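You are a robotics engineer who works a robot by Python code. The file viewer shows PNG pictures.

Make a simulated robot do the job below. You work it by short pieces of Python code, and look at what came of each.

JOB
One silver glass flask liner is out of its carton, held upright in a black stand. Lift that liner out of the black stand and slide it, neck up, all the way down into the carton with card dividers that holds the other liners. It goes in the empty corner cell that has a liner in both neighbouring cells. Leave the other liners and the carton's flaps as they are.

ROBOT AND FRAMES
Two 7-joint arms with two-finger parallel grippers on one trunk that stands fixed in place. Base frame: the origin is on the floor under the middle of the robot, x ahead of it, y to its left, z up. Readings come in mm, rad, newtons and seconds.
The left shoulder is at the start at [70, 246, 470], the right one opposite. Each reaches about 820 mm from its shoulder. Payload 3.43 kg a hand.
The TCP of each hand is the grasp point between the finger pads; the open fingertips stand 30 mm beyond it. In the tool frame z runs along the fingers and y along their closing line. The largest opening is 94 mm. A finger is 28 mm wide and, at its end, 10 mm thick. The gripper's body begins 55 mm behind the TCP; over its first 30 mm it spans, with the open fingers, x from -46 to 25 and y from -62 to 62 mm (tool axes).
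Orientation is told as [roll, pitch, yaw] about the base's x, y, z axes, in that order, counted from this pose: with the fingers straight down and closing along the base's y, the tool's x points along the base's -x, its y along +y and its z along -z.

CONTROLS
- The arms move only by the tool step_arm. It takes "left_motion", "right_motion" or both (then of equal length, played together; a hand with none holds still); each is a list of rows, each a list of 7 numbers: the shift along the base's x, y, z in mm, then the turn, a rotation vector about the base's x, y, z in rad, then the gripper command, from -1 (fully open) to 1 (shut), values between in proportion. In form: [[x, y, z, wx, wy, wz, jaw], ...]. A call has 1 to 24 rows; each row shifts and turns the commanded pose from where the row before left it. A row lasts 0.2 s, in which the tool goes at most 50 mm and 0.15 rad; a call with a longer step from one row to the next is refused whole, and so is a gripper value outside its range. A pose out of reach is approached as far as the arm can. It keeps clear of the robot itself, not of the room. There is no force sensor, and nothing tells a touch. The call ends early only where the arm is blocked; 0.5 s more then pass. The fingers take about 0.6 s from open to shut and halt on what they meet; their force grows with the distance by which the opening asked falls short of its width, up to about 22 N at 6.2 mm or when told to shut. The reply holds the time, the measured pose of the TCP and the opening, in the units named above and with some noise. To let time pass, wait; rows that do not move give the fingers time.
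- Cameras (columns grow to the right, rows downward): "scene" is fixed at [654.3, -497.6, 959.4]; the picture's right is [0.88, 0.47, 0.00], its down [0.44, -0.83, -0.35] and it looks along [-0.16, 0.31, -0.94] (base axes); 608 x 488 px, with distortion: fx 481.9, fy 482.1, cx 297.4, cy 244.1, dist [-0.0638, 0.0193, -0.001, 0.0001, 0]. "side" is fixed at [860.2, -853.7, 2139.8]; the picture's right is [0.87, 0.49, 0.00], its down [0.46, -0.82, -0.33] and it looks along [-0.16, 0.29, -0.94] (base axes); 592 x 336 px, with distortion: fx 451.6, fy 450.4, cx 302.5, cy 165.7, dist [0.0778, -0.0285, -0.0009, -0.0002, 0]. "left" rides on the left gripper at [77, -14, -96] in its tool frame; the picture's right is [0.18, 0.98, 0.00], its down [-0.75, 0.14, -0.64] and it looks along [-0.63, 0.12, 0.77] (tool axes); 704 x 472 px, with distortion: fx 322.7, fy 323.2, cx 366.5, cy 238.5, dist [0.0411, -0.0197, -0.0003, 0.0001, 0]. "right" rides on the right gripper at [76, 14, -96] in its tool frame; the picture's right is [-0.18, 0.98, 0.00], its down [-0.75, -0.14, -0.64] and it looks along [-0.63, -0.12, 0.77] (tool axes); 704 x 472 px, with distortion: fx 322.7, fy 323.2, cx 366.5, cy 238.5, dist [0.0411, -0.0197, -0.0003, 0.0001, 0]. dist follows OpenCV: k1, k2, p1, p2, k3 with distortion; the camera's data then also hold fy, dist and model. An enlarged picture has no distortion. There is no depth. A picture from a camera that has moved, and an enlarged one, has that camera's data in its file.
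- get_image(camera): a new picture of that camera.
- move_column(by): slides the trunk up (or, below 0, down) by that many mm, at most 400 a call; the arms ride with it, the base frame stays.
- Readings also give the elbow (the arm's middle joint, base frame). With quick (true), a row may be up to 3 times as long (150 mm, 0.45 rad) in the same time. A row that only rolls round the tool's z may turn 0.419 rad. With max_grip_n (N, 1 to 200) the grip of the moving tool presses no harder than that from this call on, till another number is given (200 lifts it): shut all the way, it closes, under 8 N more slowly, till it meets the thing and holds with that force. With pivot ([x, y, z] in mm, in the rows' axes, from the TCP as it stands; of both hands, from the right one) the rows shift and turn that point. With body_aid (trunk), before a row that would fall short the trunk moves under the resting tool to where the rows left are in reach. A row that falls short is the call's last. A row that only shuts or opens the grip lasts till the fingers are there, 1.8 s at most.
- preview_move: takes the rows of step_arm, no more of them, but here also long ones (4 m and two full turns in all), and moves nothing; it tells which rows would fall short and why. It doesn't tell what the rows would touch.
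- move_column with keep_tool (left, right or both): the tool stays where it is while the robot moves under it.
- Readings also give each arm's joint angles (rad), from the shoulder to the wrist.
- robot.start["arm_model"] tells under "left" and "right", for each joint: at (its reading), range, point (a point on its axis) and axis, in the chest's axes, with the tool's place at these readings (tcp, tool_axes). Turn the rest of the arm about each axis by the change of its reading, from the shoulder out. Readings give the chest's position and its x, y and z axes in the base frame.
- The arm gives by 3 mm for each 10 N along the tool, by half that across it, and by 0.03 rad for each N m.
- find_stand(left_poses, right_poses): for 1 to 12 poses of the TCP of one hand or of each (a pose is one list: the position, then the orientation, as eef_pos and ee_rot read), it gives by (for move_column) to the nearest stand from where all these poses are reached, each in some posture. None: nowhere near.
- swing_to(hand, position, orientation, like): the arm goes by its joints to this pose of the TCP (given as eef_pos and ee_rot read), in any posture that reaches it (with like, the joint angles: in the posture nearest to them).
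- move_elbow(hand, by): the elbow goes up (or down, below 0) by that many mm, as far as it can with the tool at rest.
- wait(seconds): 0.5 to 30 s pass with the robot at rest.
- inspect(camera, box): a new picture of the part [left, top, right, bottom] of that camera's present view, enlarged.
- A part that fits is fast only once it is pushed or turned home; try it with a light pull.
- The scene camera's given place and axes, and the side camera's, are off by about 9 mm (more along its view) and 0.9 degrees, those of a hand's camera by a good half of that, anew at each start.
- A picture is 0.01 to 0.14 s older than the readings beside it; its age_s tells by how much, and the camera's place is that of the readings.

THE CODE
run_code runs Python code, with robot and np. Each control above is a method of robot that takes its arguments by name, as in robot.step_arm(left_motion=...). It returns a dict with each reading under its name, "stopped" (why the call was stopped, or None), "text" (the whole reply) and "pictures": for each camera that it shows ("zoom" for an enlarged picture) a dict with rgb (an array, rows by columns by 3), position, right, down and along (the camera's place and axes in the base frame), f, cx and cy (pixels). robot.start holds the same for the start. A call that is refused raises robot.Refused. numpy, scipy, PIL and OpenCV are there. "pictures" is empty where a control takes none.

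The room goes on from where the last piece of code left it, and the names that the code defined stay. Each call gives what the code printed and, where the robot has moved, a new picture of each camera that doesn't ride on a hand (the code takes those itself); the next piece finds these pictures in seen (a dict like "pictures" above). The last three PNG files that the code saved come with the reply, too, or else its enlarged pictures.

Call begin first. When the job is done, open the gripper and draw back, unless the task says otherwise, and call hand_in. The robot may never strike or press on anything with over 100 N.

Request:
begin()

```text
The code runs in /workdir/runs/start0.
t: 0.0
left_eef_pos: [475.7, 14.8, 306.0]
left_ee_rot: [0.0, -0.001, -0.001]
left_opening: 94.2
left_joint angles: [2.04, 0.29, 1.119, 1.651, 1.581, 1.496, -2.389]
left_elbow: [332.0, 305.1, 590.1]
right_eef_pos: [374.5, -437.5, 365.6]
right_ee_rot: [0.0, 0.0, 0.0]
right_opening: 93.9
right_joint angles: [2.96, 0.075, -0.567, 2.077, 0.318, -1.018, -0.326]
right_elbow: [146.9, -282.7, 748.1]
trunk travel left (down, up): [-50.0, 790.0]
chest position: [1.4, -0.7, 469.5]
chest axes: [[1.0, 0.0, -0.0001], [0.0, 1.0, 0.0001], [0.0001, -0.0001, 1.0]]
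at 0 s; pictures: scene, side
```

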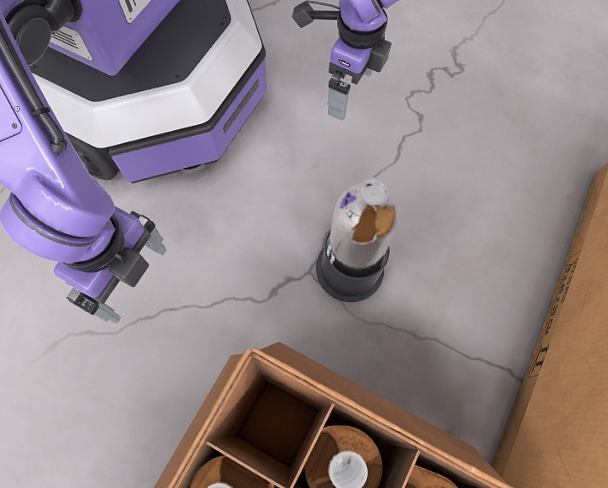

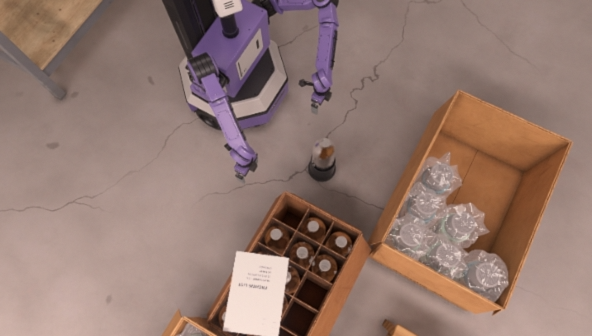

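```python
from PIL import Image
import json
print({k:v for k,v in robot.start.items() if k not in('pictures','text')})
def save(p,name):
    Image.fromarray(np.asarray(p['rgb']).astype(np.uint8)).save(name)
r=robot.inspect(camera='side',box=[200,170,400,336]); save(r['pictures']['zoom'],'a.png')
r=robot.inspect(camera='scene',box=[280,150,440,310]); save(r['pictures']['zoom'],'b.png')
r=robot.inspect(camera='scene',box=[140,320,500,488]); save(r['pictures']['zoom'],'c.png')
print({k:v for k,v in r['pictures']['zoom'].items() if k!='rgb'})
```

```text
{'stopped': None, 't': 0.0, 'left_eef_pos': [475.7, 14.8, 306.0], 'left_ee_rot': [0.0, -0.001, -0.001], 'left_opening': 94.2, 'left_joint angles': [2.04, 0.29, 1.119, 1.651, 1.581, 1.496, -2.389], 'left_elbow': [332.0, 305.1, 590.1], 'right_eef_pos': [374.5, -437.5, 365.6], 'right_ee_rot': [0.0, 0.0, 0.0], 'right_opening': 93.9, 'right_joint angles': [2.96, 0.075, -0.567, 2.077, 0.318, -1.018, -0.326], 'right_elbow': [146.9, -282.7, 748.1], 'trunk travel left (down, up)': [-50.0, 790.0], 'chest position': [1.4, -0.7, 469.5], 'chest axes': [[1.0, 0.0, -0.0001], [0.0, 1.0, 0.0001], [0.0001, -0.0001, 1.0]], 'arm_model': {'left': {'at': [2.04064, 0.29042, 1.11945, 1.65161, 1.58162, 1.49575, -2.38883], 'range': [[-1.15192, 2.96706], [-0.40143, 2.56563], [-2.56563, 2.56563], [0.03491, 2.51327], [-2.86234, 2.86234], [-2.86234, 2.86234], [-3.00197, 3.00197]], 'point': [[69.9, 177.1, 0.1], [69.9, 246.3, 0.1], [144.1, 271.2, 37.7], [330.0, 303.7, 117.6], [394.4, 215.6, 97.0], [475.6, 14.9, 27.3], [475.6, 14.9, -27.7]], 'axis': [[0.0, -1.0, 0.0001], [-0.4528, 0.0001, 0.8916], [-0.8543, -0.2864, -0.4338], [0.2961, 0.4178, -0.8589], [-0.3569, 0.8825, 0.3062], [0.5914, 0.6323, 0.5005], [-0.0005, 0.0, 1.0]], 'slides': [False, False, False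, False, False, False, False], 'tcp': [475.7, 14.9, -162.7], 'tool_axes': [[-1.0, -0.0006, -0.0005], [-0.0006, 1.0, 0.0], [0.0005, 0.0, -1.0]]}, 'right': {'at': [2.95973, 0.07522, -0.56653, 2.07694, 0.31713, -1.01805, -0.32673], 'range': [[-1.15192, 2.96706], [-0.40143, 2.56563], [-2.56563, 2.56563], [0.03491, 2.51327], [-2.86234, 2.86234], [-2.86234, 2.86234], [-3.00197, 3.00197]], 'point': [[69.9, -177.0, 0.1], [69.9, -246.2, 0.1], [85.6, -252.7, 85.3], [146.5, -283.8, 278.4], [230.6, -339.7, 232.2], [374.4, -437.9, 85.8], [374.4, -437.9, 30.8]], 'axis': [[0.0, -1.0, 0.0001], [0.9835, 0.0, -0.1807], [0.1801, -0.0751, 0.9808], [0.5394, 0.8413, -0.0347], [0.632, -0.4317, -0.6435], [-0.2779, -0.8203, -0.4999], [0.0002, -0.0005, -1.0]], 'slides': [False, False, False, False, False, False, False], 'tcp': [374.4, -438.0, -104.2], 'tool_axes': [[-1.0, 0.0002, -0.0002], [0.0002, 1.0, -0.0005], [0.0002, -0.0005, -1.0]]}}}
{'position': array([ 654.3, -497.6,  959.4]), 'right': array([0.8814, 0.4724, 0.    ]), 'down': array([ 0.4432, -0.8268, -0.3464]), 'along': array([-0.1637,  0.3053, -0.9381]), 'f': 793.8, 'cx': 265.3, 'cy': 60.4, 'age_s': 0.113}
at 0 s; pictures: a.png, b.png, c.png
```

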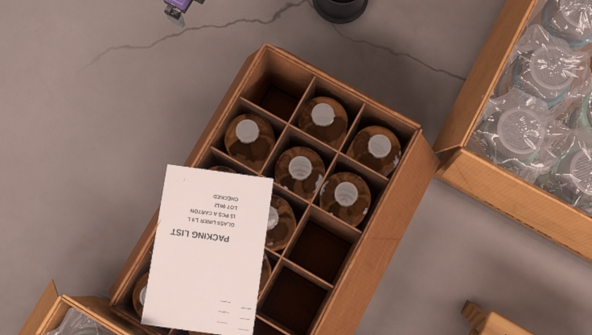

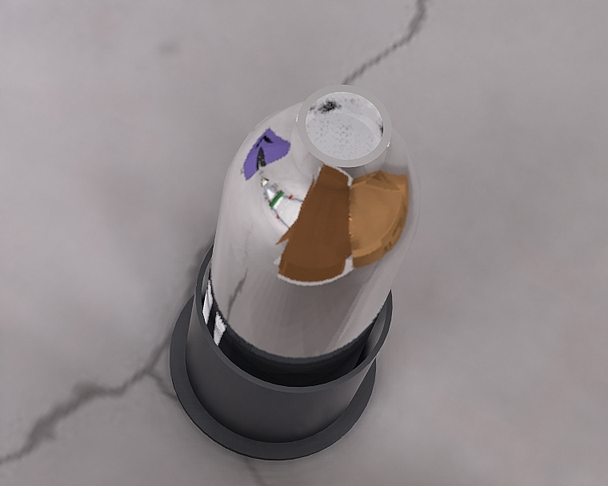

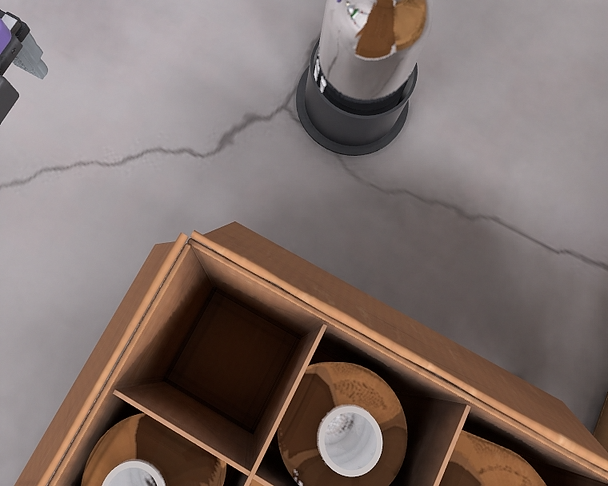

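```python
pl=robot.get_image(camera='left')['pictures']['left']; save(pl,'a.png')
pr=robot.get_image(camera='right')['pictures']['right']; save(pr,'b.png')
r=robot.inspect(camera='side',box=[190,230,350,336]); save(r['pictures']['zoom'],'c.png')
for p in (pl,pr): print({k:v for k,v in p.items() if k!='rgb'})
print(seen.keys() if 'seen' in globals() else None)
print({k:v for k,v in robot.start['pictures']['scene'].items() if k!='rgb'})
```

```text
{'position': array([398.4,  -1. , 403.1]), 'right': array([-1.839e-01,  9.829e-01,  8.000e-04]), 'down': array([0.7535, 0.1404, 0.6423]), 'along': array([ 0.6312,  0.1187, -0.7664]), 'f': 322.7, 'cx': 366.5, 'cy': 238.5, 'fy': 323.2, 'dist': array([ 0.0411, -0.0197, -0.0003,  0.0001,  0.    ]), 'model': 'radial', 'age_s': 0.085}
{'position': array([ 297.4, -424.4,  464. ]), 'right': array([ 1.84e-01,  9.83e-01, -8.00e-04]), 'down': array([ 0.7545, -0.1407,  0.641 ]), 'along': array([ 0.63  , -0.1185, -0.7675]), 'f': 322.7, 'cx': 366.5, 'cy': 238.5, 'fy': 323.2, 'dist': array([ 0.0411, -0.0197, -0.0003,  0.0001,  0.    ]), 'model': 'radial', 'age_s': 0.101}
dict_keys(['scene', 'side'])
{'position': array([ 654.3, -497.6,  959.4]), 'right': array([0.8814, 0.4724, 0.    ]), 'down': array([ 0.4432, -0.8268, -0.3464]), 'along': array([-0.1637,  0.3053, -0.9381]), 'f': 481.9, 'cx': 297.4, 'cy': 244.1, 'fy': 482.1, 'dist': array([-0.0638,  0.0193, -0.001 ,  0.0001,  0.    ]), 'model': 'radial', 'age_s': 0.113}
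at 0 s; pictures: a.png, b.png, c.png
```

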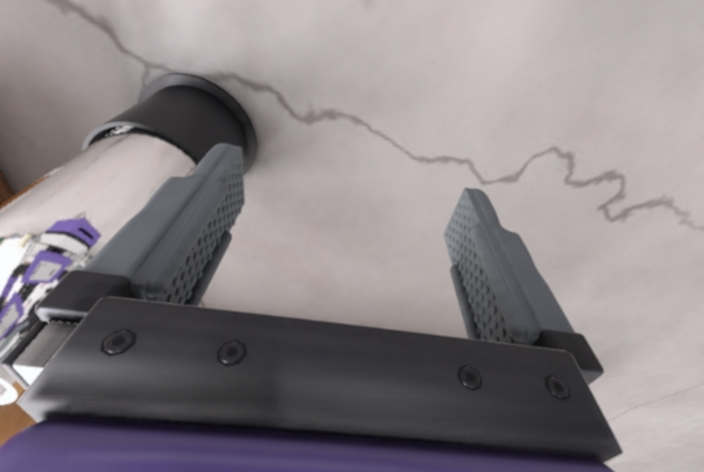

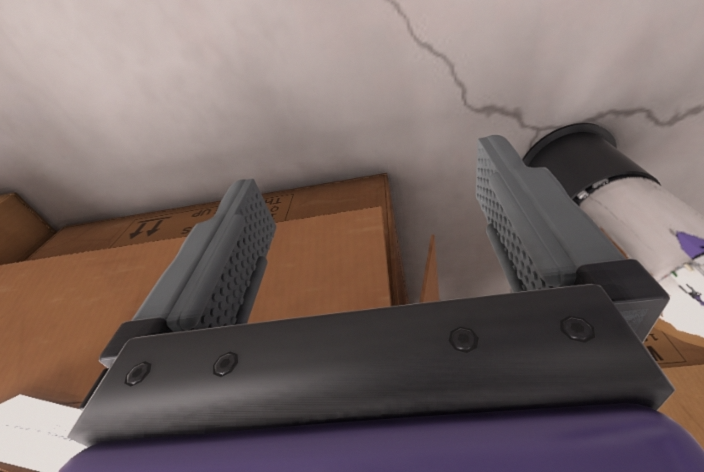

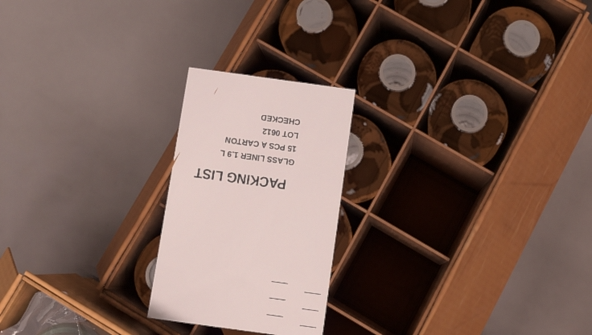

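```python
import cv2
from scipy.spatial.transform import Rotation as Rot
def ray(p,u,v):
    f=p['f']; fy=p.get('fy',f)
    K=np.array([[f,0,p['cx']],[0,fy,p['cy']],[0,0,1.]])
    d=np.asarray(p.get('dist',np.zeros(5)),float)
    x,y=cv2.undistortPoints(np.array([[[u,v]]],float),K,d)[0,0]
    w=np.asarray(p['right'])*x+np.asarray(p['down'])*y+np.asarray(p['along'])
    return np.asarray(p['position'],float),w/np.linalg.norm(w)
def atz(p,u,v,z):
    o,w=ray(p,u,v); return o+w*(z-o[2])/w[2]
def tri(*obs):
    A=np.zeros((3,3));b=np.zeros(3);rs=[]
    for p,u,v in obs:
        o,w=ray(p,u,v);M=np.eye(3)-np.outer(w,w);A+=M;b+=M@o;rs.append((o,M))
    X=np.linalg.solve(A,b)
    return X,[round(float(np.linalg.norm(M@(X-o))),1) for o,M in rs]
def proj(p,X):
    X=np.atleast_2d(np.asarray(X,float))-np.asarray(p['position'])
    c=np.stack([X@p['right'],X@p['down'],X@p['along']],1)
    f=p['f']; fy=p.get('fy',f)
    K=np.array([[f,0,p['cx']],[0,fy,p['cy']],[0,0,1.]])
    d=np.asarray(p.get('dist',np.zeros(5)),float)
    return cv2.projectPoints(c,np.zeros(3),np.zeros(3),K,d)[0][:,0]
def zoom(cam,box,name=None):
    p=robot.inspect(camera=cam,box=box)['pictures']['zoom']
    if name: save(p,name)
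    return p
np.set_printoptions(precision=1,suppress=True)
z1=zoom('side',[285,125,365,190],'a.png')
z2=zoom('side',[255,180,365,260],'b.png')
z3=zoom('scene',[180,335,400,488],'c.png')
zs=zoom('scene',[280,150,440,310])
for z in (z1,z2,z3,zs): print(z['rgb'].shape,z['f'],z['cx'],z['cy'])
```

```text
(335, 592, 3) 2321.5 180.6 209.4
(335, 592, 3) 1889.7 264.6 -59.9
(486, 608, 3) 1305.4 324.5 -214.1
(486, 608, 3) 1455.8 113.3 285.9
at 0 s; pictures: a.png, b.png, c.png
```

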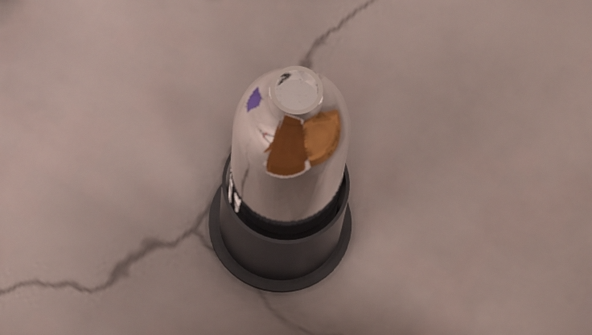

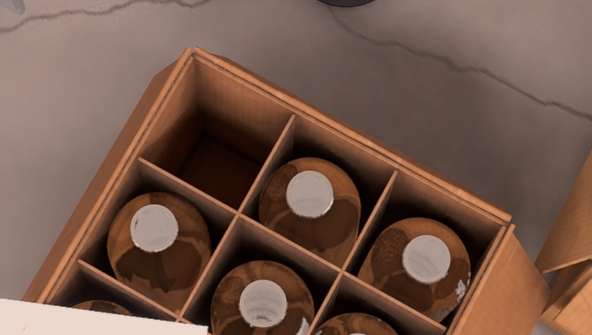

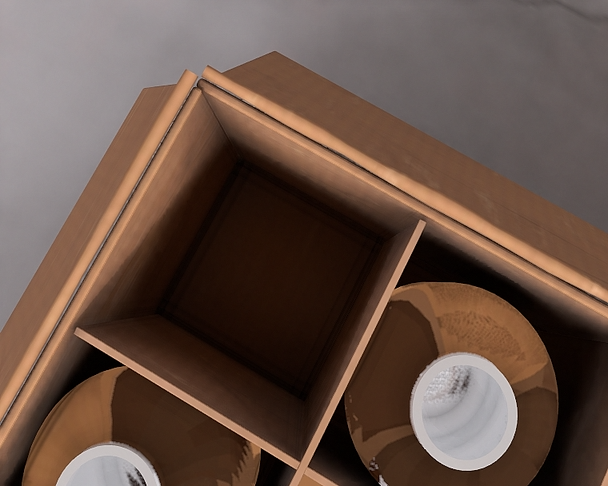

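```python
print('base',atz(zs,273,360,5),atz(z1,281,224,5))
for z in (250,280,300,320,340): print(z,atz(zs,344,125,z),atz(z1,296,91,z))
print('mouth',tri((zs,344,125),(z1,296,91)))
print('div1',tri((z3,421,222),(z2,294,116)))
print('div2',tri((z3,77,331),(z2,140,159)))
print('cross',tri((z3,301,467),(z2,239,213)))
print('corner',tri((z3,200,88),(z2,194,56)))
print('nb1',tri((z3,464,411),(z2,310,193)))
for z in (250,300,330): print(z,[atz(z3,*q,z) for q in ((421,222),(77,331),(301,467),(200,88))])
print('floor',[atz(z3,*q,5) for q in ((240,158),(384,238),(305,402),(158,313))])
```

```text
base [ 609.9 -183.     5. ] [ 584.  -160.4    5. ]
250 [ 596.7 -125.8  250. ] [ 568.2 -124.7  250. ]
280 [ 599.2 -141.6  280. ] [ 572.9 -136.3  280. ]
300 [ 600.8 -152.   300. ] [ 576. -144.  300.]
320 [ 602.4 -162.5  320. ] [ 579.1 -151.7  320. ]
340 [ 604. -173.  340.] [ 582.2 -159.4  340. ]
mouth (array([ 593.8, -168.3,  345.1]), [12.3, 12.3])
div1 (array([ 676.9, -467.9,  452.1]), [1.7, 1.7])
div2 (array([ 572.7, -564.6,  407.7]), [7.3, 7.3])
cross (array([ 675.8, -564.5,  419.1]), [3.9, 3.9])
corner (array([ 575.9, -465.1,  460.2]), [7.3, 7.3])
nb1 (array([ 722.1, -518.2,  425.3]), [1.7, 1.7])
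250 [array([ 687.6, -454.5,  250. ]), array([ 558.8, -582.5,  250. ]), array([ 687.1, -582.9,  250. ]), array([ 553.1, -449.6,  250. ])]
300 [array([ 685.3, -457.5,  300. ]), array([ 565.5, -576.5,  300. ]), array([ 684.8, -576.9,  300. ]), array([ 560.3, -453. ,  300. ])]
330 [array([ 683.9, -459.4,  330. ]), array([ 569.6, -572.9,  330. ]), array([ 683.4, -573.3,  330. ]), array([ 564.6, -455. ,  330. ])]
floor [array([ 567.4, -461.7,    5. ]), array([ 681.3, -461.1,    5. ]), array([ 682.3, -577.3,    5. ]), array([ 568.3, -576.2,    5. ])]
at 0 s; pictures: none, as the robot has not moved
```

```python
def show(r):
    print({k:v for k,v in r.items() if k in('stopped','t','left_eef_pos','left_ee_rot','right_eef_pos','right_ee_rot','right_opening','right_joint angles','right_elbow','left_elbow','chest position')})
P=[[600,-170,340,0,0,0],[600,-170,740,0,0,0],[625,-518,740,0,0,0],[625,-518,320,0,0,0]]
print(robot.find_stand(right_poses=P)['text'])
r=robot.move_column(by=250); show(r)
print(robot.find_stand(right_poses=P)['text'])
pr=robot.get_image(camera='right')['pictures']['right']; save(pr,'b.png')
pl=robot.get_image(camera='left')['pictures']['left']; save(pl,'a.png')
```

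```text
by: None
{'stopped': None, 't': 3.4, 'left_eef_pos': [476.7, 15.4, 554.8], 'left_ee_rot': [0.0, -0.001, 0.0], 'left_elbow': [330.7, 300.4, 834.3], 'right_eef_pos': [374.3, -438.3, 614.9], 'right_ee_rot': [0.0, 0.0, 0.0], 'right_opening': 93.9, 'right_joint angles': [2.96, 0.075, -0.567, 2.073, 0.318, -1.023, -0.325], 'right_elbow': [147.6, -282.7, 998.1], 'chest position': [0.4, 0.4, 718.1]}
by: None
at 3 s; pictures: scene, side, b.png, a.png
```

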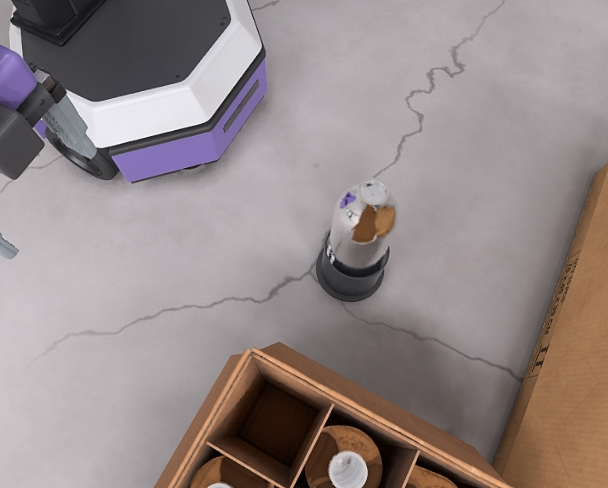

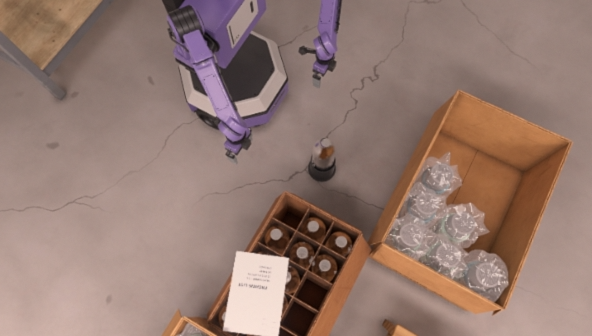

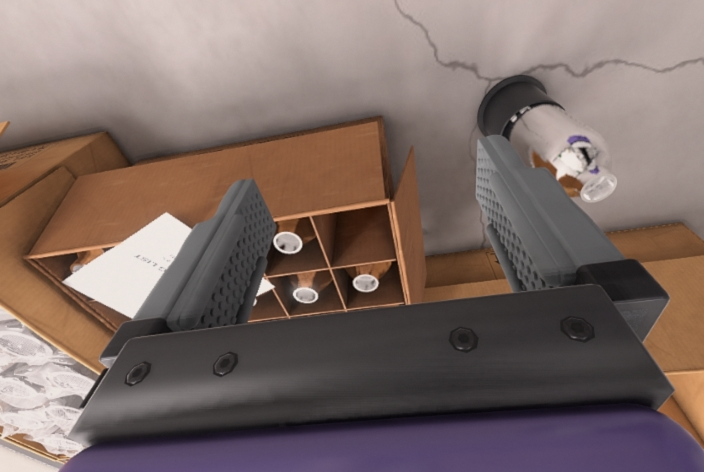

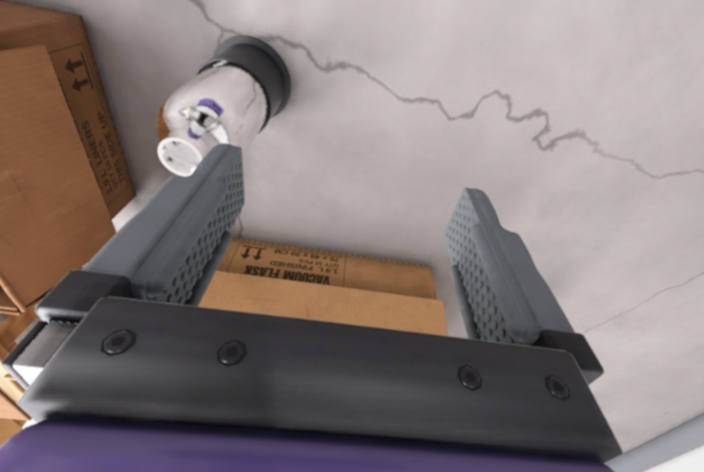

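```python
for q in P: print(q,robot.find_stand(right_poses=[q])['text'])
print(robot.find_stand(right_poses=[P[0],P[1]])['text'],robot.find_stand(right_poses=[P[2],P[1]])['text'],robot.find_stand(right_poses=[P[2],P[3]])['text'])
zr1=zoom('right',[520,110,660,220],'a.png')
zl1=zoom('left',[120,80,260,190],'b.png')
zr2=zoom('right',[250,170,440,320],'c.png')
for z in (zr1,zl1,zr2): print(z['rgb'].shape,z['f'],z['cx'],z['cy'],z['position'])
```

```text
[600, -170, 340, 0, 0, 0] by: -200.0
[600, -170, 740, 0, 0, 0] by: 200.0
[625, -518, 740, 0, 0, 0] by: None
[625, -518, 320, 0, 0, 0] by: None
by: 0.0 by: None by: None
(474, 704, 3) 1407.0 -605.2 552.0 [ 296.9 -423.6  712. ]
(474, 704, 3) 1404.8 1108.5 680.5 [398.1   0.2 651.6]
(474, 704, 3) 1023.0 419.4 216.3 [ 296.9 -423.6  712. ]
at 3 s; pictures: scene, side, a.png, b.png, c.png
```

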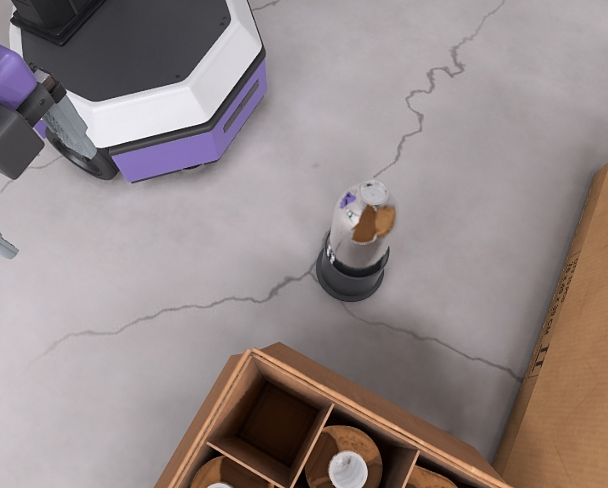

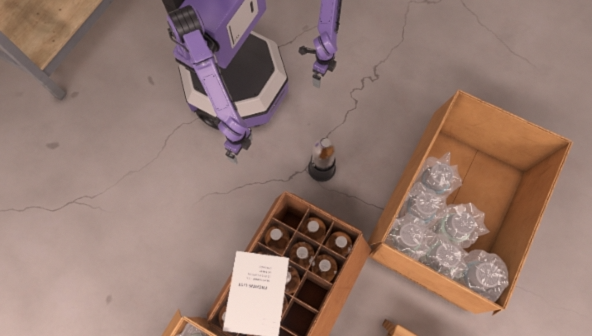

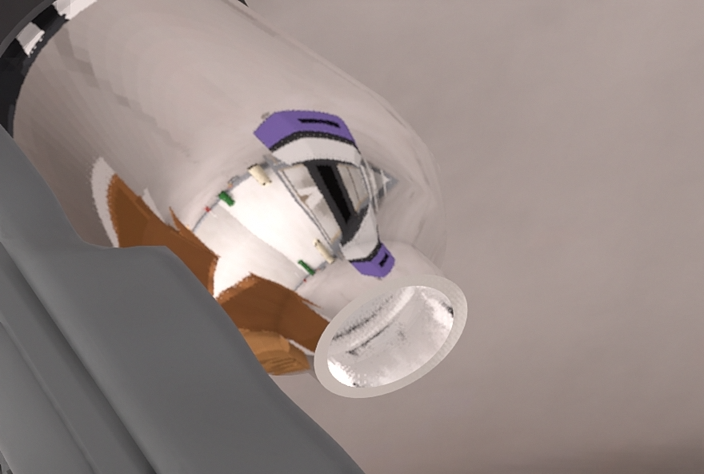

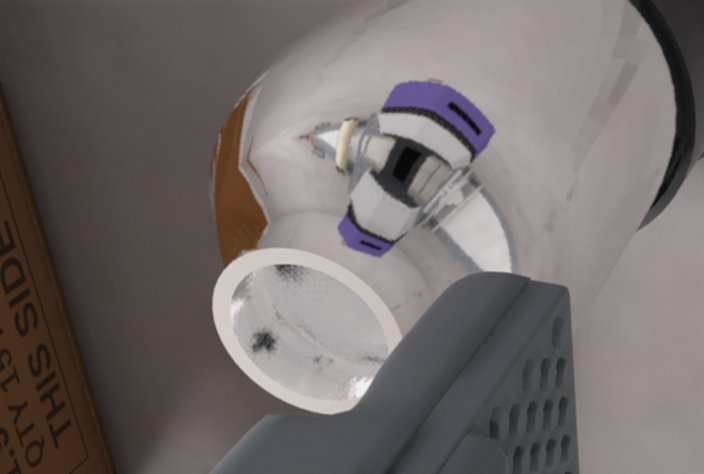

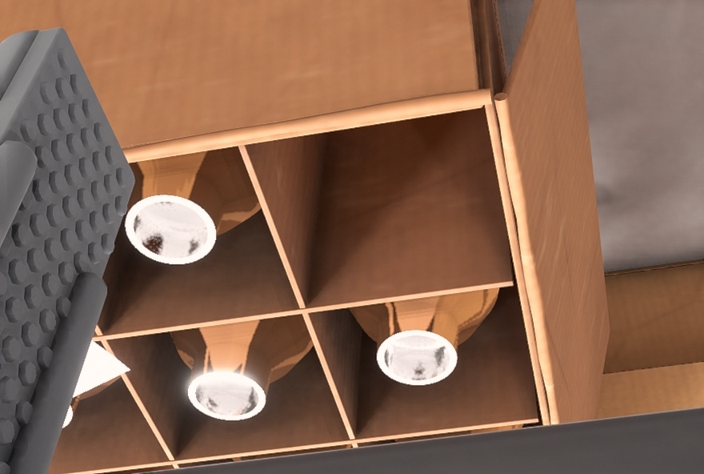

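```python
print('mouth LR',tri((zr1,391,335),(zl1,309,330)))
print('mouth all',tri((zr1,391,335),(zl1,309,330),(zs,344,125),(z1,296,91)))
print('mouth R+scene',tri((zr1,391,335),(zs,344,125)))
for n,a,b,c in [('div1',(421,222),(294,116),(512,284)),('div2',(77,331),(140,159),(242,147)),('cross',(301,467),(239,213),(304,310)),('corner',(200,88),(194,56),(487,104)),('nb1',(464,411),(310,193),(417,357))]:
    print(n,tri((z3,*a),(zr2,*c)),tri((z2,*b),(zr2,*c)))
for x,y in [(600,-500),(610,-505),(615,-510),(620,-510),(605,-518),(590,-518)]:
    print(x,y,[robot.find_stand(right_poses=[[x,y,330,0,0,yaw]])['text'] for yaw in (0,-0.8,0.8)])
```

```text
mouth LR (array([ 582.4, -161. ,  333.9]), [3.3, 3.3])
mouth all (array([ 589. , -160.6,  328. ]), [6.5, 4.3, 14.9, 9.9])
mouth R+scene (array([ 599.9, -147.7,  303.6]), [5.6, 5.6])
div1 (array([ 685.8, -451.6,  306.9]), [6.4, 6.4]) (array([ 662.5, -442.9,  332.8]), [1.0, 1.0])
div2 (array([ 568.6, -569.1,  308.9]), [6.5, 6.5]) (array([ 552.7, -553.4,  334.3]), [0.4, 0.4])
cross (array([ 686.1, -569.5,  305.5]), [6.9, 6.9]) (array([ 662.4, -552.7,  331.8]), [1.1, 1.1])
corner (array([ 562.9, -447.7,  313. ]), [6.2, 6.2]) (array([ 547.2, -439.4,  338.8]), [1.2, 1.2])
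nb1 (array([ 740.6, -515. ,  301.1]), [6.7, 6.7]) (array([ 712.6, -501.6,  328.5]), [1.2, 1.2])
600 -500 ['by: -200.0', 'by: -200.0', 'by: -200.0']
610 -505 ['by: None', 'by: None', 'by: None']
615 -510 ['by: None', 'by: None', 'by: None']
620 -510 ['by: None', 'by: None', 'by: None']
605 -518 ['by: None', 'by: None', 'by: None']
590 -518 ['by: -200.0', 'by: -200.0', 'by: -200.0']
at 3 s; pictures: scene, side
```

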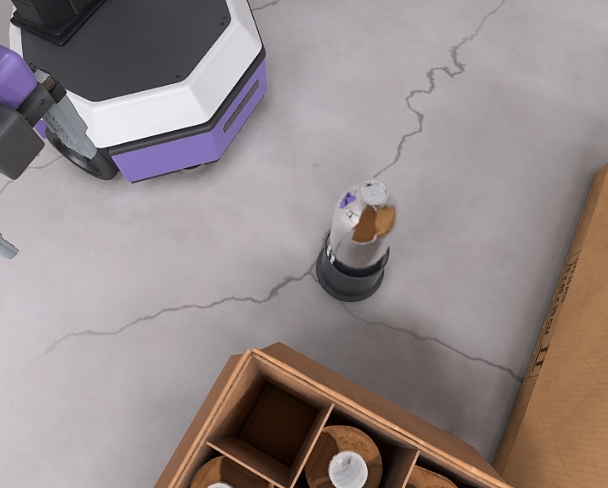

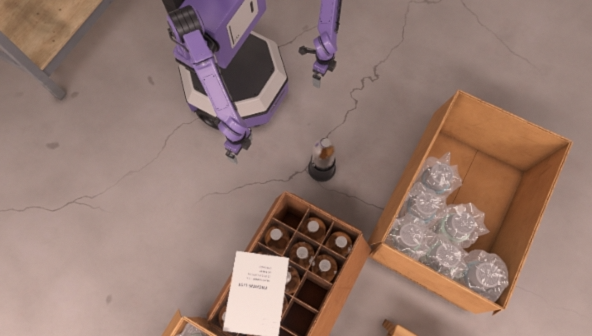

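```python
R0=np.diag([-1.,1,-1])
def Rof(rpy): return Rot.from_euler('xyz',rpy).as_matrix()@R0
state={}
def upd(r):
    for k in r:
        if k not in('pictures','text'): state[k]=r[k]
    return r
upd(robot.wait(seconds=0.5))
jaw={'left':-1.,'right':-1.}
def rows_to(h,pos,rpy,step=35,astep=0.1):
    p0=np.array(state[h+'_eef_pos']);r0=Rot.from_euler('xyz',state[h+'_ee_rot'])
    d=np.array(pos,float)-p0
    w=(Rot.from_euler('xyz',rpy)*r0.inv()).as_rotvec()
    n=int(max(1,np.ceil(np.linalg.norm(d)/step),np.ceil(np.linalg.norm(w)/astep)))
    return [[*map(float,d/n),*map(float,w/n),jaw[h]] for _ in range(n)]
def go(h,pos,rpy,step=35,astep=0.1,check=True,**kw):
    rows=rows_to(h,pos,rpy,step,astep)
    for i in range(0,len(rows),24):
        r=upd(robot.step_arm(**{h+'_motion':rows[i:i+24]},**kw))
        if r['stopped']: print('STOPPED',r['stopped']);break
    print(h,r[h+'_eef_pos'],r[h+'_ee_rot'],r[h+'_opening'],'chest',r['chest position'],'elbow',r[h+'_elbow'])
    return r
def prev(h,pos,rpy):
    rows=rows_to(h,pos,rpy,1000,3)
    t=robot.preview_move(**{h+'_motion':rows})['text'];print(t);return t
views={}
def snap(h,name):
    r=robot.get_image(camera=h);p=r['pictures'][h]
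    p['tcp']=np.array(state[h+'_eef_pos']);p['rot']=np.array(state[h+'_ee_rot']);p['hand']=h
    views[name]=p;save(p,name+'.png');return p
snap('right','v0');snap('left','l0')
prev('right',[520,-500,520],[0,0,0])
r=go('right',[520,-500,520],[0,0,0]); print(r['text'])
snap('right','v1')
zz=zoom('right',[230,40,520,280],'a.png')
```

```text
every row is in reach
right [520.3, -498.0, 519.3] [0.0, 0.002, 0.0] 93.9 chest [-0.0, -1.1, 720.4] elbow [280.5, -344.4, 891.3]
t: 5.8
left_eef_pos: [476.9, 14.9, 556.6]
left_ee_rot: [0.0, -0.001, -0.001]
left_opening: 94.2
left_joint angles: [2.042, 0.29, 1.117, 1.651, 1.585, 1.494, -2.389]
left_elbow: [332.1, 303.5, 836.7]
right_eef_pos: [520.3, -498.0, 519.3]
right_ee_rot: [0.0, 0.002, 0.0]
right_opening: 93.9
right_joint angles: [2.349, 0.302, -0.428, 1.403, 0.421, -1.068, -0.302]
right_elbow: [280.5, -344.4, 891.3]
right joints allow a turn about the tool's z of: [3.665, -3.491]
trunk travel left (down, up): [-300.0, 540.0]
chest position: [-0.0, -1.1, 720.4]
chest axes: [[1.0, 0.0, -0.0001], [0.0, 1.0, 0.0001], [0.0001, -0.0001, 1.0]]
at 6 s; pictures: scene, side, l0.png, v1.png, a.png
```

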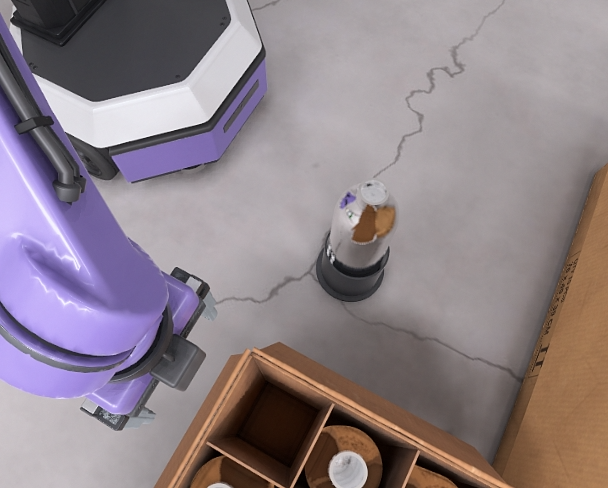

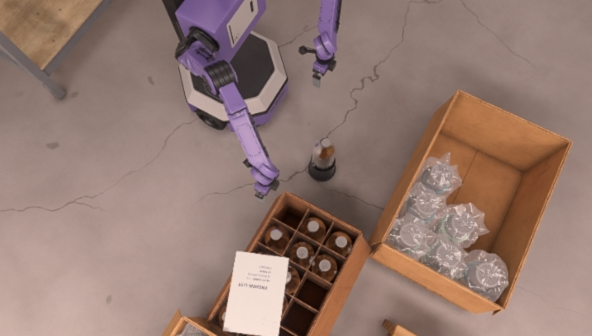

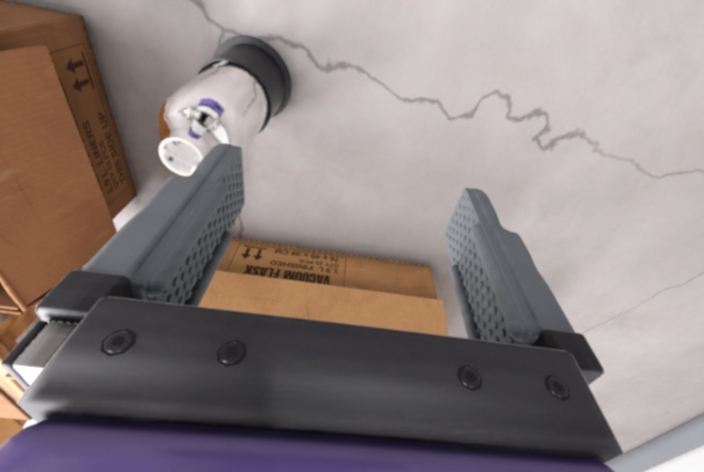

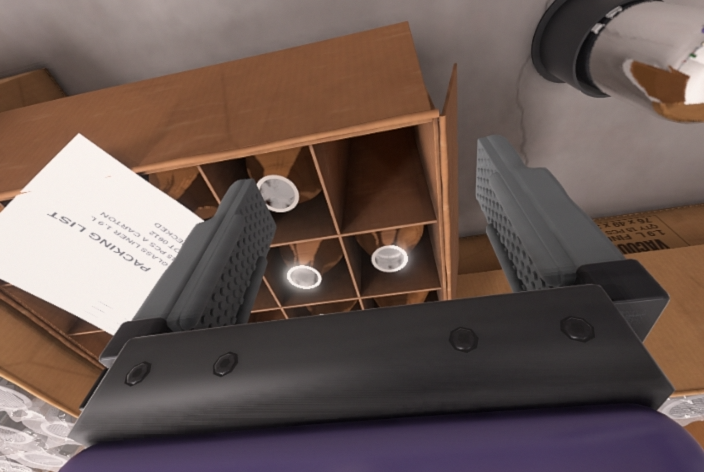

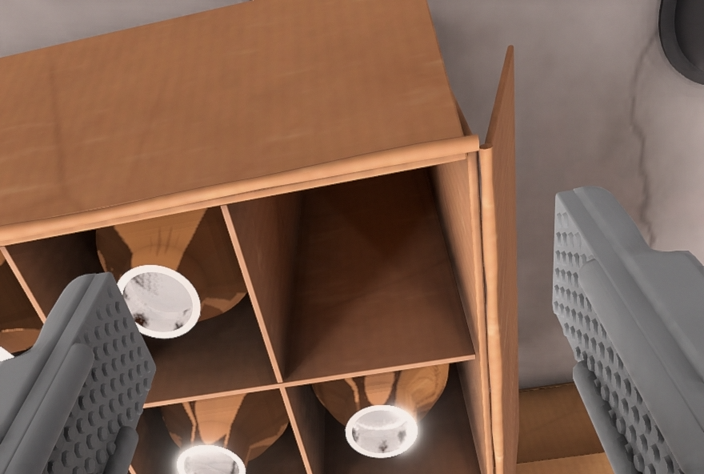

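```python
Z={}
Z['A0']=zr2; Z['A1']=zz
def zat(h,X,half,name,key=None):
    p=robot.get_image(camera=h)['pictures'][h]
    u,v=proj(p,X)[0]
    H,W=p['rgb'].shape[:2]
    hw=half*W/H
    u=np.clip(u,hw,W-hw);v=np.clip(v,half,H-half)
    z=zoom(h,[int(u-hw),int(v-half),int(u+hw),int(v+half)],name)
    if key: Z[key]=z
    return z
C0=np.array([630,-520,330.])
prev('right',[560,-420,500],[0,0,-1.1])
go('right',[560,-420,500],[0,0,-1.1]); zat('right',C0,110,'a.png','A2')
prev('right',[540,-540,500],[0,0,0.8])
go('right',[540,-540,500],[0,0,0.8]); zat('right',C0,110,'b.png','A3')
prev('right',[580,-490,470],[0,0,0.0])
go('right',[580,-490,470],[0,0,0.0]); zat('right',C0,110,'c.png','A4')
```

```text
every row is in reach
right [558.1, -420.7, 501.2] [-0.003, -0.002, -1.101] 93.9 chest [0.9, -0.8, 721.1] elbow [318.6, -267.4, 869.2]
every row is in reach
right [541.6, -541.3, 499.1] [0.003, 0.001, 0.798] 93.9 chest [0.9, -0.9, 720.9] elbow [286.8, -392.9, 847.6]
every row is in reach
right [578.6, -491.2, 470.1] [-0.001, 0.006, 0.006] 93.9 chest [0.9, -0.9, 720.9] elbow [323.7, -346.4, 822.4]
at 15 s; pictures: scene, side, a.png, b.png, c.png
```

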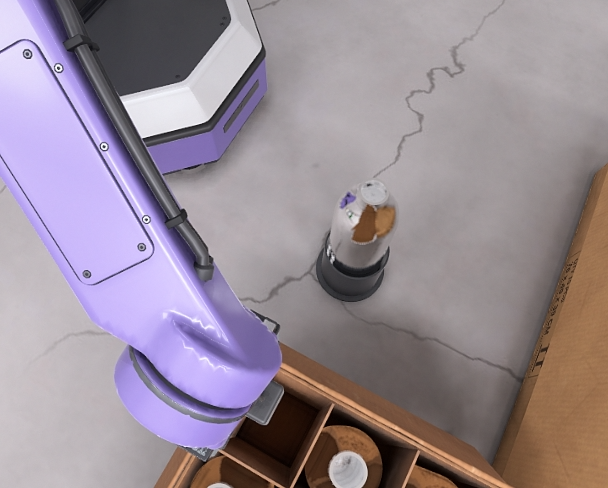

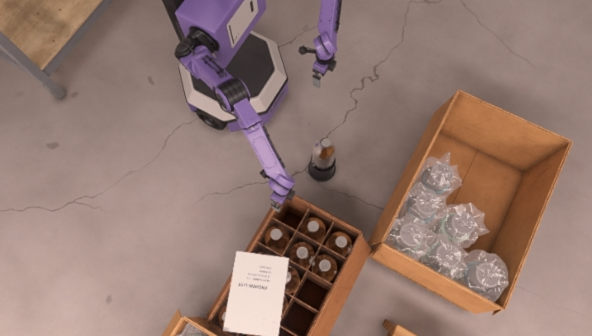

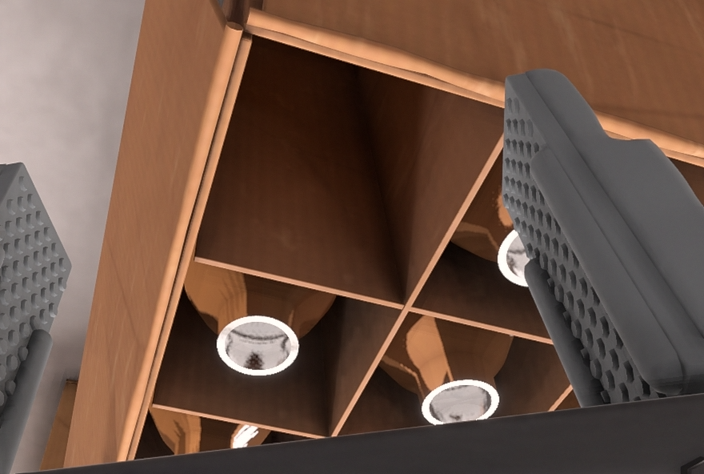

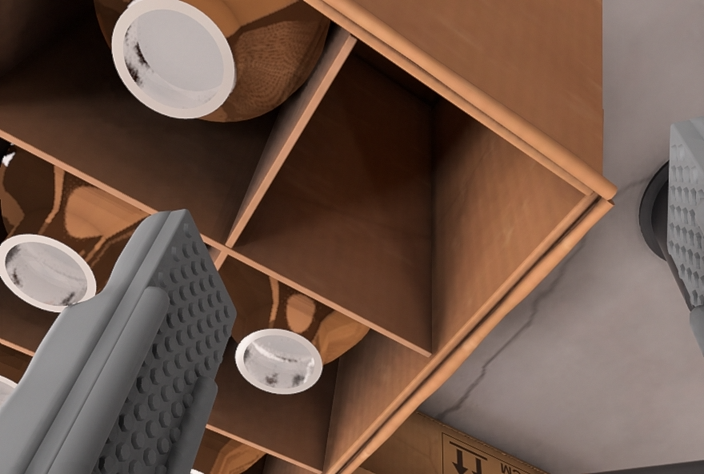

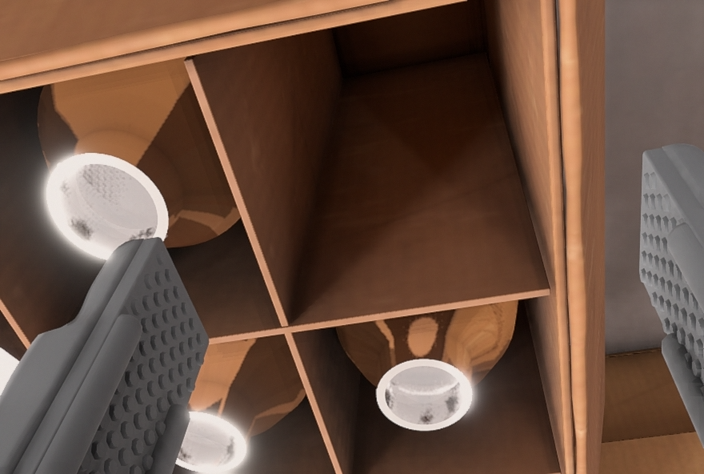

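```python
Z['B0']=zr1
M0=np.array([583,-160,320.])
go('right',[520,-300,500],[0,0,0.9]); 
go('right',[545,-230,470],[0,0,0.9]); zat('right',M0,70,'a.png','B1')
go('right',[520,-165,450],[0,0,0.0]); zat('right',M0,80,'b.png','B2')
prev('right',[560,-160,470],[0,0,-0.5])
show(state)
```

```text
right [520.7, -298.1, 502.2] [-0.001, -0.009, 0.898] 93.9 chest [0.7, 0.4, 718.7] elbow [275.6, -270.2, 920.3]
right [546.2, -232.5, 467.6] [0.007, 0.002, 0.894] 93.9 chest [0.7, 0.4, 718.7] elbow [303.4, -234.0, 891.4]
right [519.6, -163.2, 450.5] [-0.013, 0.004, 0.006] 93.9 chest [-0.4, -0.5, 721.5] elbow [296.8, -176.0, 890.0]
every row is in reach
{'stopped': None, 't': 20.7, 'left_eef_pos': [476.9, 15.1, 556.5], 'left_ee_rot': [0.0, -0.001, -0.001], 'left_elbow': [332.1, 303.5, 836.7], 'right_eef_pos': [519.6, -163.2, 450.5], 'right_ee_rot': [-0.013, 0.004, 0.006], 'right_opening': 93.9, 'right_joint angles': [2.32, -0.241, 0.047, 1.669, 0.389, -0.75, 0.241], 'right_elbow': [296.8, -176.0, 890.0], 'chest position': [-0.4, -0.5, 721.5]}
at 21 s; pictures: scene, side, a.png, b.png
```

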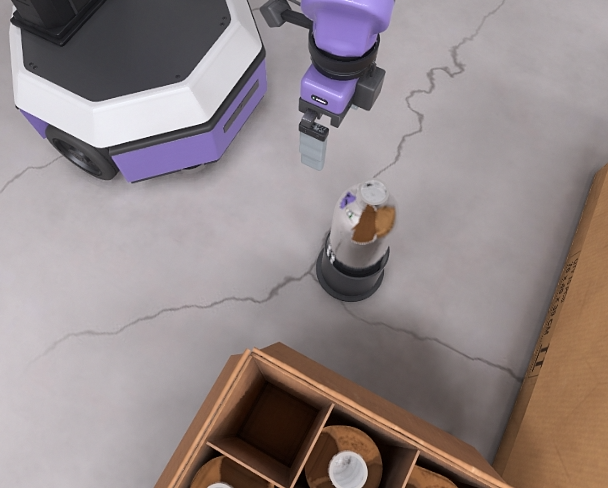

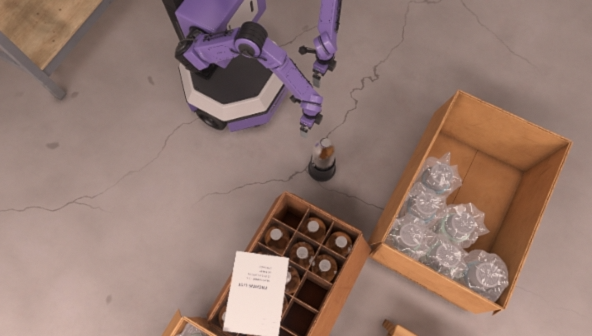

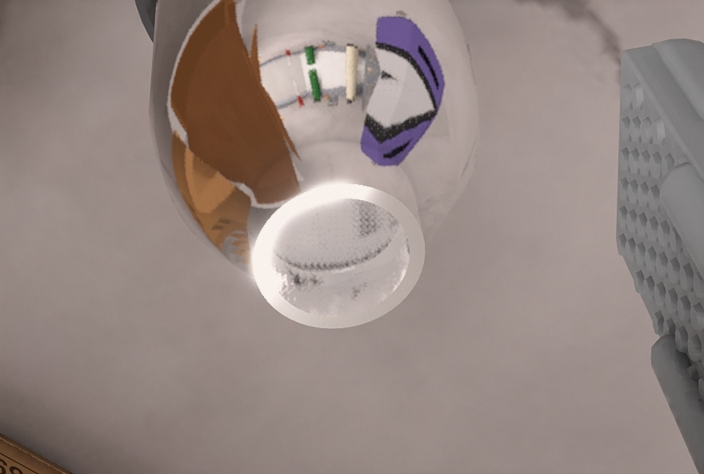

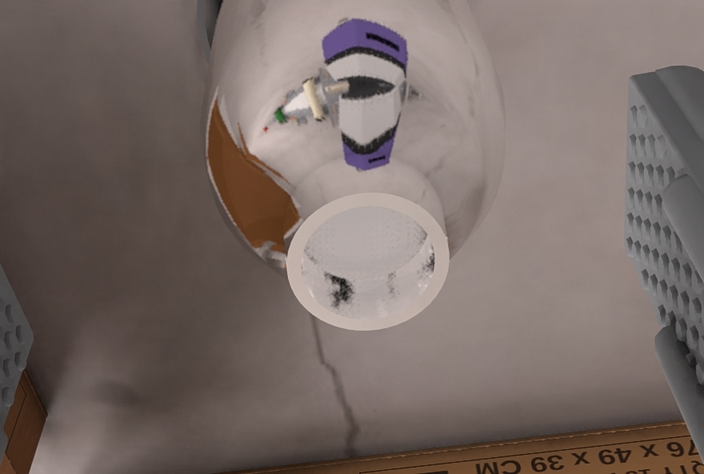

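```python
from scipy.optimize import least_squares
Z['S3']=z3;Z['Ss']=zs;Z['D2']=z2;Z['D1']=z1;Z['L1']=zl1
camof=lambda k:{'A':'right','B':'right','S':'scene','D':'side','L':'left'}[k[0]]
OBS={'A0':dict(div1=(512,284),div2=(242,147),cross=(304,310),nb1=(417,357),nb2=(171,229),nb3=(226,395)),
'A1':dict(div1=(474,357),div2=(224,207),cross=(281,385),nb1=(381,431),nb2=(159,301)),
'A2':dict(div1=(196,260),cross=(406,308),nb1=(258,345),nb3=(460,402)),
'A3':dict(div1=(430,354),div2=(353,38),cross=(226,250),nb1=(279,361),nb2=(173,58),nb3=(47,272)),
'A4':dict(div1=(549,292),div2=(189,61),cross=(287,329),nb1=(424,395),nb2=(107,207)),
'B0':dict(mouth=(391,335)),'B1':dict(mouth=(339,255)),'B2':dict(mouth=(368,261)),
'L1':dict(mouth=(309,330)),
'S3':dict(div1=(421,222),div2=(77,331),cross=(301,467),nb1=(464,411)),'Ss':dict(mouth=(344,125)),
'D2':dict(div1=(294,116),div2=(140,159),cross=(239,213),nb1=(310,193),nb2=(154,228),nb3=(263,303)),'D1':dict(mouth=(296,91))}
cams=['right','left','scene','side']
def corr(p,c):
    Rm=np.stack([p['right'],p['down'],p['along']],1)
    R2=Rm@Rot.from_rotvec(c[3:]).as_matrix()
    q=dict(p);q['position']=np.asarray(p['position'])+Rm@c[:3];q['right'],q['down'],q['along']=R2.T
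    return q
th=np.linspace(0,2*np.pi,64,endpoint=False)
def circ(X,r): return np.asarray(X)+r*np.stack([np.cos(th),np.sin(th),0*th],1)
def bundle():
    global CAL,PT
    names=sorted({n for o in OBS.values() for n in o})
    x0=np.concatenate([np.zeros(24)]+[tri(*[(Z[k],*o[n]) for k,o in OBS.items() if n in o])[0] for n in names])
    def res(x,verbose=False):
        out=[]
        for k,o in OBS.items():
            i=cams.index(camof(k));p=corr(Z[k],x[6*i:6*i+6])
            for n,uv in o.items():
                X=x[24+3*names.index(n):][:3]
                if n.startswith('nb') or n=='mouth':
                    e=proj(p,circ(X,24));c=(e.max(0)+e.min(0))/2
                else: c=proj(p,X)[0]
                d=np.linalg.norm(X-p['position'])
                mm=(c-uv)/p['f']*d
                if verbose: print(k,n,mm,end='; ')
                out+=list(mm/(0.8 if k[0] in 'ABL' else 1.0))
        for i,c in enumerate(cams):
            s=(3.5,0.006) if i<2 else (7,0.011)
            out+=list(x[6*i:6*i+3]/s[0])+list(x[6*i+3:6*i+6]/s[1])
        return np.array(out)
    s=least_squares(res,x0,x_scale=np.r_[[1,1,1,.002,.002,.002]*4,np.ones(len(x0)-24)],diff_step=None)
    res(s.x,True);print()
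    sd=np.sqrt(np.diag(np.linalg.inv(s.jac.T@s.jac)))
    CAL={c:s.x[6*i:6*i+6] for i,c in enumerate(cams)}
    PT={n:s.x[24+3*j:][:3] for j,n in enumerate(names)}
    for c in cams: print(c,CAL[c][:3],np.degrees(CAL[c][3:]).round(2).tolist())
    for j,n in enumerate(names): print(n,PT[n],sd[24+3*j:][:3])
bundle()
```

```text
A0 div1 [-22.7  11.5]; A0 div2 [1.4 2.9]; A0 cross [ 0.6 -1.8]; A0 nb1 [-18.6   5. ]; A0 nb2 [3.2 0.2]; A0 nb3 [ 1.3 -5.9]; A1 div1 [-5.7  1.5]; A1 div2 [ 0.  -4.5]; A1 cross [ 1.5 -3.3]; A1 nb1 [-8.4 -0.1]; A1 nb2 [-1.6 -3.7]; A2 div1 [ 39.3 -12.5]; A2 cross [-17.1   1. ]; A2 nb1 [47.6 -6.9]; A2 nb3 [-13.4   3.6]; A3 div1 [18.5 17.2]; A3 div2 [ 8.  11.6]; A3 cross [ 8.1 10.2]; A3 nb1 [15.1 13.2]; A3 nb2 [4.3 9.7]; A3 nb3 [2.3 8.2]; A4 div1 [-8.3 -4.3]; A4 div2 [-12. -13.]; A4 cross [-6.3 -4.1]; A4 nb1 [-15.6  -1.9]; A4 nb2 [-13.2  -8.2]; B0 mouth [15.5 -5.4]; B1 mouth [-8.8 -8.5]; B2 mouth [-17.5  -6.7]; L1 mouth [-0.6  0.7]; S3 div1 [-19.   -8.5]; S3 div2 [ 7.5 11.1]; S3 cross [16.2  9.8]; S3 nb1 [-18.6 -11.1]; Ss mouth [10.6 -3.3]; D2 div1 [-35.9 -11.8]; D2 div2 [12.4  7.7]; D2 cross [9. 4.]; D2 nb1 [-36.  -23.1]; D2 nb2 [15.2  8.2]; D2 nb3 [13.4  7. ]; D1 mouth [18.8  6.7]; 
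right [ 19.2  26.5 -15.2] [-2.6, -1.39, -1.84]
left [-12.9  15.   -4.1] [-0.73, -0.8, -0.62]
scene [-120.     3.5   65. ] [2.85, 10.56, -2.52]
side [-119.7  -42.8  143.2] [-0.61, 3.62, -0.13]
cross [ 645.8 -533.3  421.1] [0.6 0.6 3.2]
div1 [ 603.1 -456.1  473.1] [0.5 0.5 3. ]
div2 [ 554.  -534.8  421. ] [0.6 0.5 3.3]
mouth [ 586.1 -162.9  381.3] [0.9 0.7 3. ]
nb1 [ 640.  -496.1  467.3] [0.6 0.5 3. ]
nb2 [ 595.7 -579.1  416. ] [0.7 0.7 3.3]
nb3 [ 704.7 -590.   415.4] [0.9 0.8 3.2]
at 21 s; pictures: none, as the robot has not moved
```

```python
OBS['A2']=dict(div2=(196,260),cross=(406,308),nb2=(258,345),nb3=(460,402))
bundle()
```

```text
A0 div1 [-0.5 -0.2]; A0 div2 [-0.4 -0.5]; A0 cross [-0.3  0.5]; A0 nb1 [-0.3  0.5]; A0 nb2 [0.1 0.5]; A0 nb3 [ 0.1 -0.4]; A1 div1 [-0.1 -0.6]; A1 div2 [-0.4 -0.5]; A1 cross [-0.3 -0.6]; A1 nb1 [-0.1 -0.5]; A1 nb2 [-1.1 -0.3]; A2 div2 [ 0.7 -0.3]; A2 cross [ 0.9 -0. ]; A2 nb2 [ 0.9 -0.1]; A2 nb3 [0.4 0.4]; A3 div1 [0.1 1.3]; A3 div2 [0.8 0.9]; A3 cross [0.8 0.2]; A3 nb1 [0.3 0.7]; A3 nb2 [ 0.7 -0.1]; A3 nb3 [-0.1 -0.2]; A4 div1 [-0.3 -0.5]; A4 div2 [-0.8  0.5]; A4 cross [-0.6 -0.1]; A4 nb1 [ 0.1 -0.6]; A4 nb2 [-0.2 -0.2]; B0 mouth [-0.1  0.3]; B1 mouth [-0.1 -0.2]; B2 mouth [-0.3 -0.3]; L1 mouth [0.2 0. ]; S3 div1 [0.3 0.1]; S3 div2 [ 0.3 -0.2]; S3 cross [ 0.  -0.3]; S3 nb1 [-0.3  0.2]; Ss mouth [-0.3  0.2]; D2 div1 [ 0.3 -0. ]; D2 div2 [-0.7  0.2]; D2 cross [-0.4  0.6]; D2 nb1 [0.3 0.5]; D2 nb2 [ 0.1 -0.1]; D2 nb3 [-0.1 -0.2]; D1 mouth [ 0.4 -0.9]; 
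right [ 1.1  1.3 -0.6] [-0.63, -0.45, 0.05]
left [3.5 0.9 2.2] [-0.08, 0.28, 0.02]
scene [-1.6 -4.6 13.1] [0.54, -0.21, -0.0]
side [ -0.7   2.8 -11.5] [-0.22, 0.23, 0.39]
cross [ 672.6 -560.3  331.1] [0.7 0.6 3.3]
div1 [ 673.4 -448.7  330.4] [0.7 0.6 3.3]
div2 [ 561.2 -560.2  330.9] [0.5 0.6 3.3]
mouth [ 592.7 -159.   326.6] [0.9 0.7 3.1]
nb1 [ 723.9 -508.8  328.5] [0.8 0.6 3.3]
nb2 [ 607.3 -611.5  328.6] [0.6 0.7 3.3]
nb3 [ 734.4 -623.8  328.8] [0.9 0.8 3.3]
at 21 s; pictures: none, as the robot has not moved
```

```python
sp=robot.start['pictures']['side'];spc=corr(sp,CAL['side'])
print('big box top corners',atz(spc,458,90,390),atz(spc,372,245,390),'flap',atz(spc,436,112,250))
print(robot.wait(seconds=0.5)['text'])
for pos,rpy in [([540,130,450],[0,-1.0,-1.45]),([560,130,450],[0,-0.9,-1.57]),([500,100,450],[0,-0.9,-1.3])]:
    prev('left',pos,rpy)
```

```text
big box top corners [992.1 310.9 390. ] [ 962.3 -476.   390. ] flap [958.7 250.8 250. ]
t: 21.2
left_eef_pos: [476.9, 15.0, 556.6]
left_ee_rot: [0.0, -0.001, -0.001]
left_opening: 94.2
left_joint angles: [2.04, 0.29, 1.117, 1.651, 1.583, 1.492, -2.388]
left_elbow: [332.1, 303.5, 836.7]
right_eef_pos: [519.6, -163.4, 450.5]
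right_ee_rot: [-0.011, 0.004, 0.008]
right_opening: 93.9
right_joint angles: [2.32, -0.241, 0.047, 1.669, 0.389, -0.75, 0.239]
right_elbow: [296.8, -176.0, 890.0]
trunk travel left (down, up): [-300.0, 540.0]
chest position: [-0.4, -0.6, 721.5]
chest axes: [[1.0, 0.0, -0.0002], [0.0, 1.0, 0.0], [0.0002, 0.0, 1.0]]
left hand would fall short: row 1 (row 1: joint 7 at its end (1 is at the shoulder); short by 76.0 mm and 0.768 rad; another posture of the arm reaches the last pose; with body_aid the robot looks for a place from which the rows are in reach)
left hand would fall short: row 1 (row 1: joint 7 at its end (1 is at the shoulder); short by 95.0 mm and 0.942 rad; another posture of the arm reaches the last pose; with body_aid the robot looks for a place from which the rows are in reach)
left hand would fall short: row 1 (row 1: joint 7 at its end (1 is at the shoulder); short by 38.0 mm and 0.419 rad; another posture of the arm reaches the last pose; with body_aid the robot looks for a place from which the rows are in reach)
at 21 s; pictures: scene, side
```

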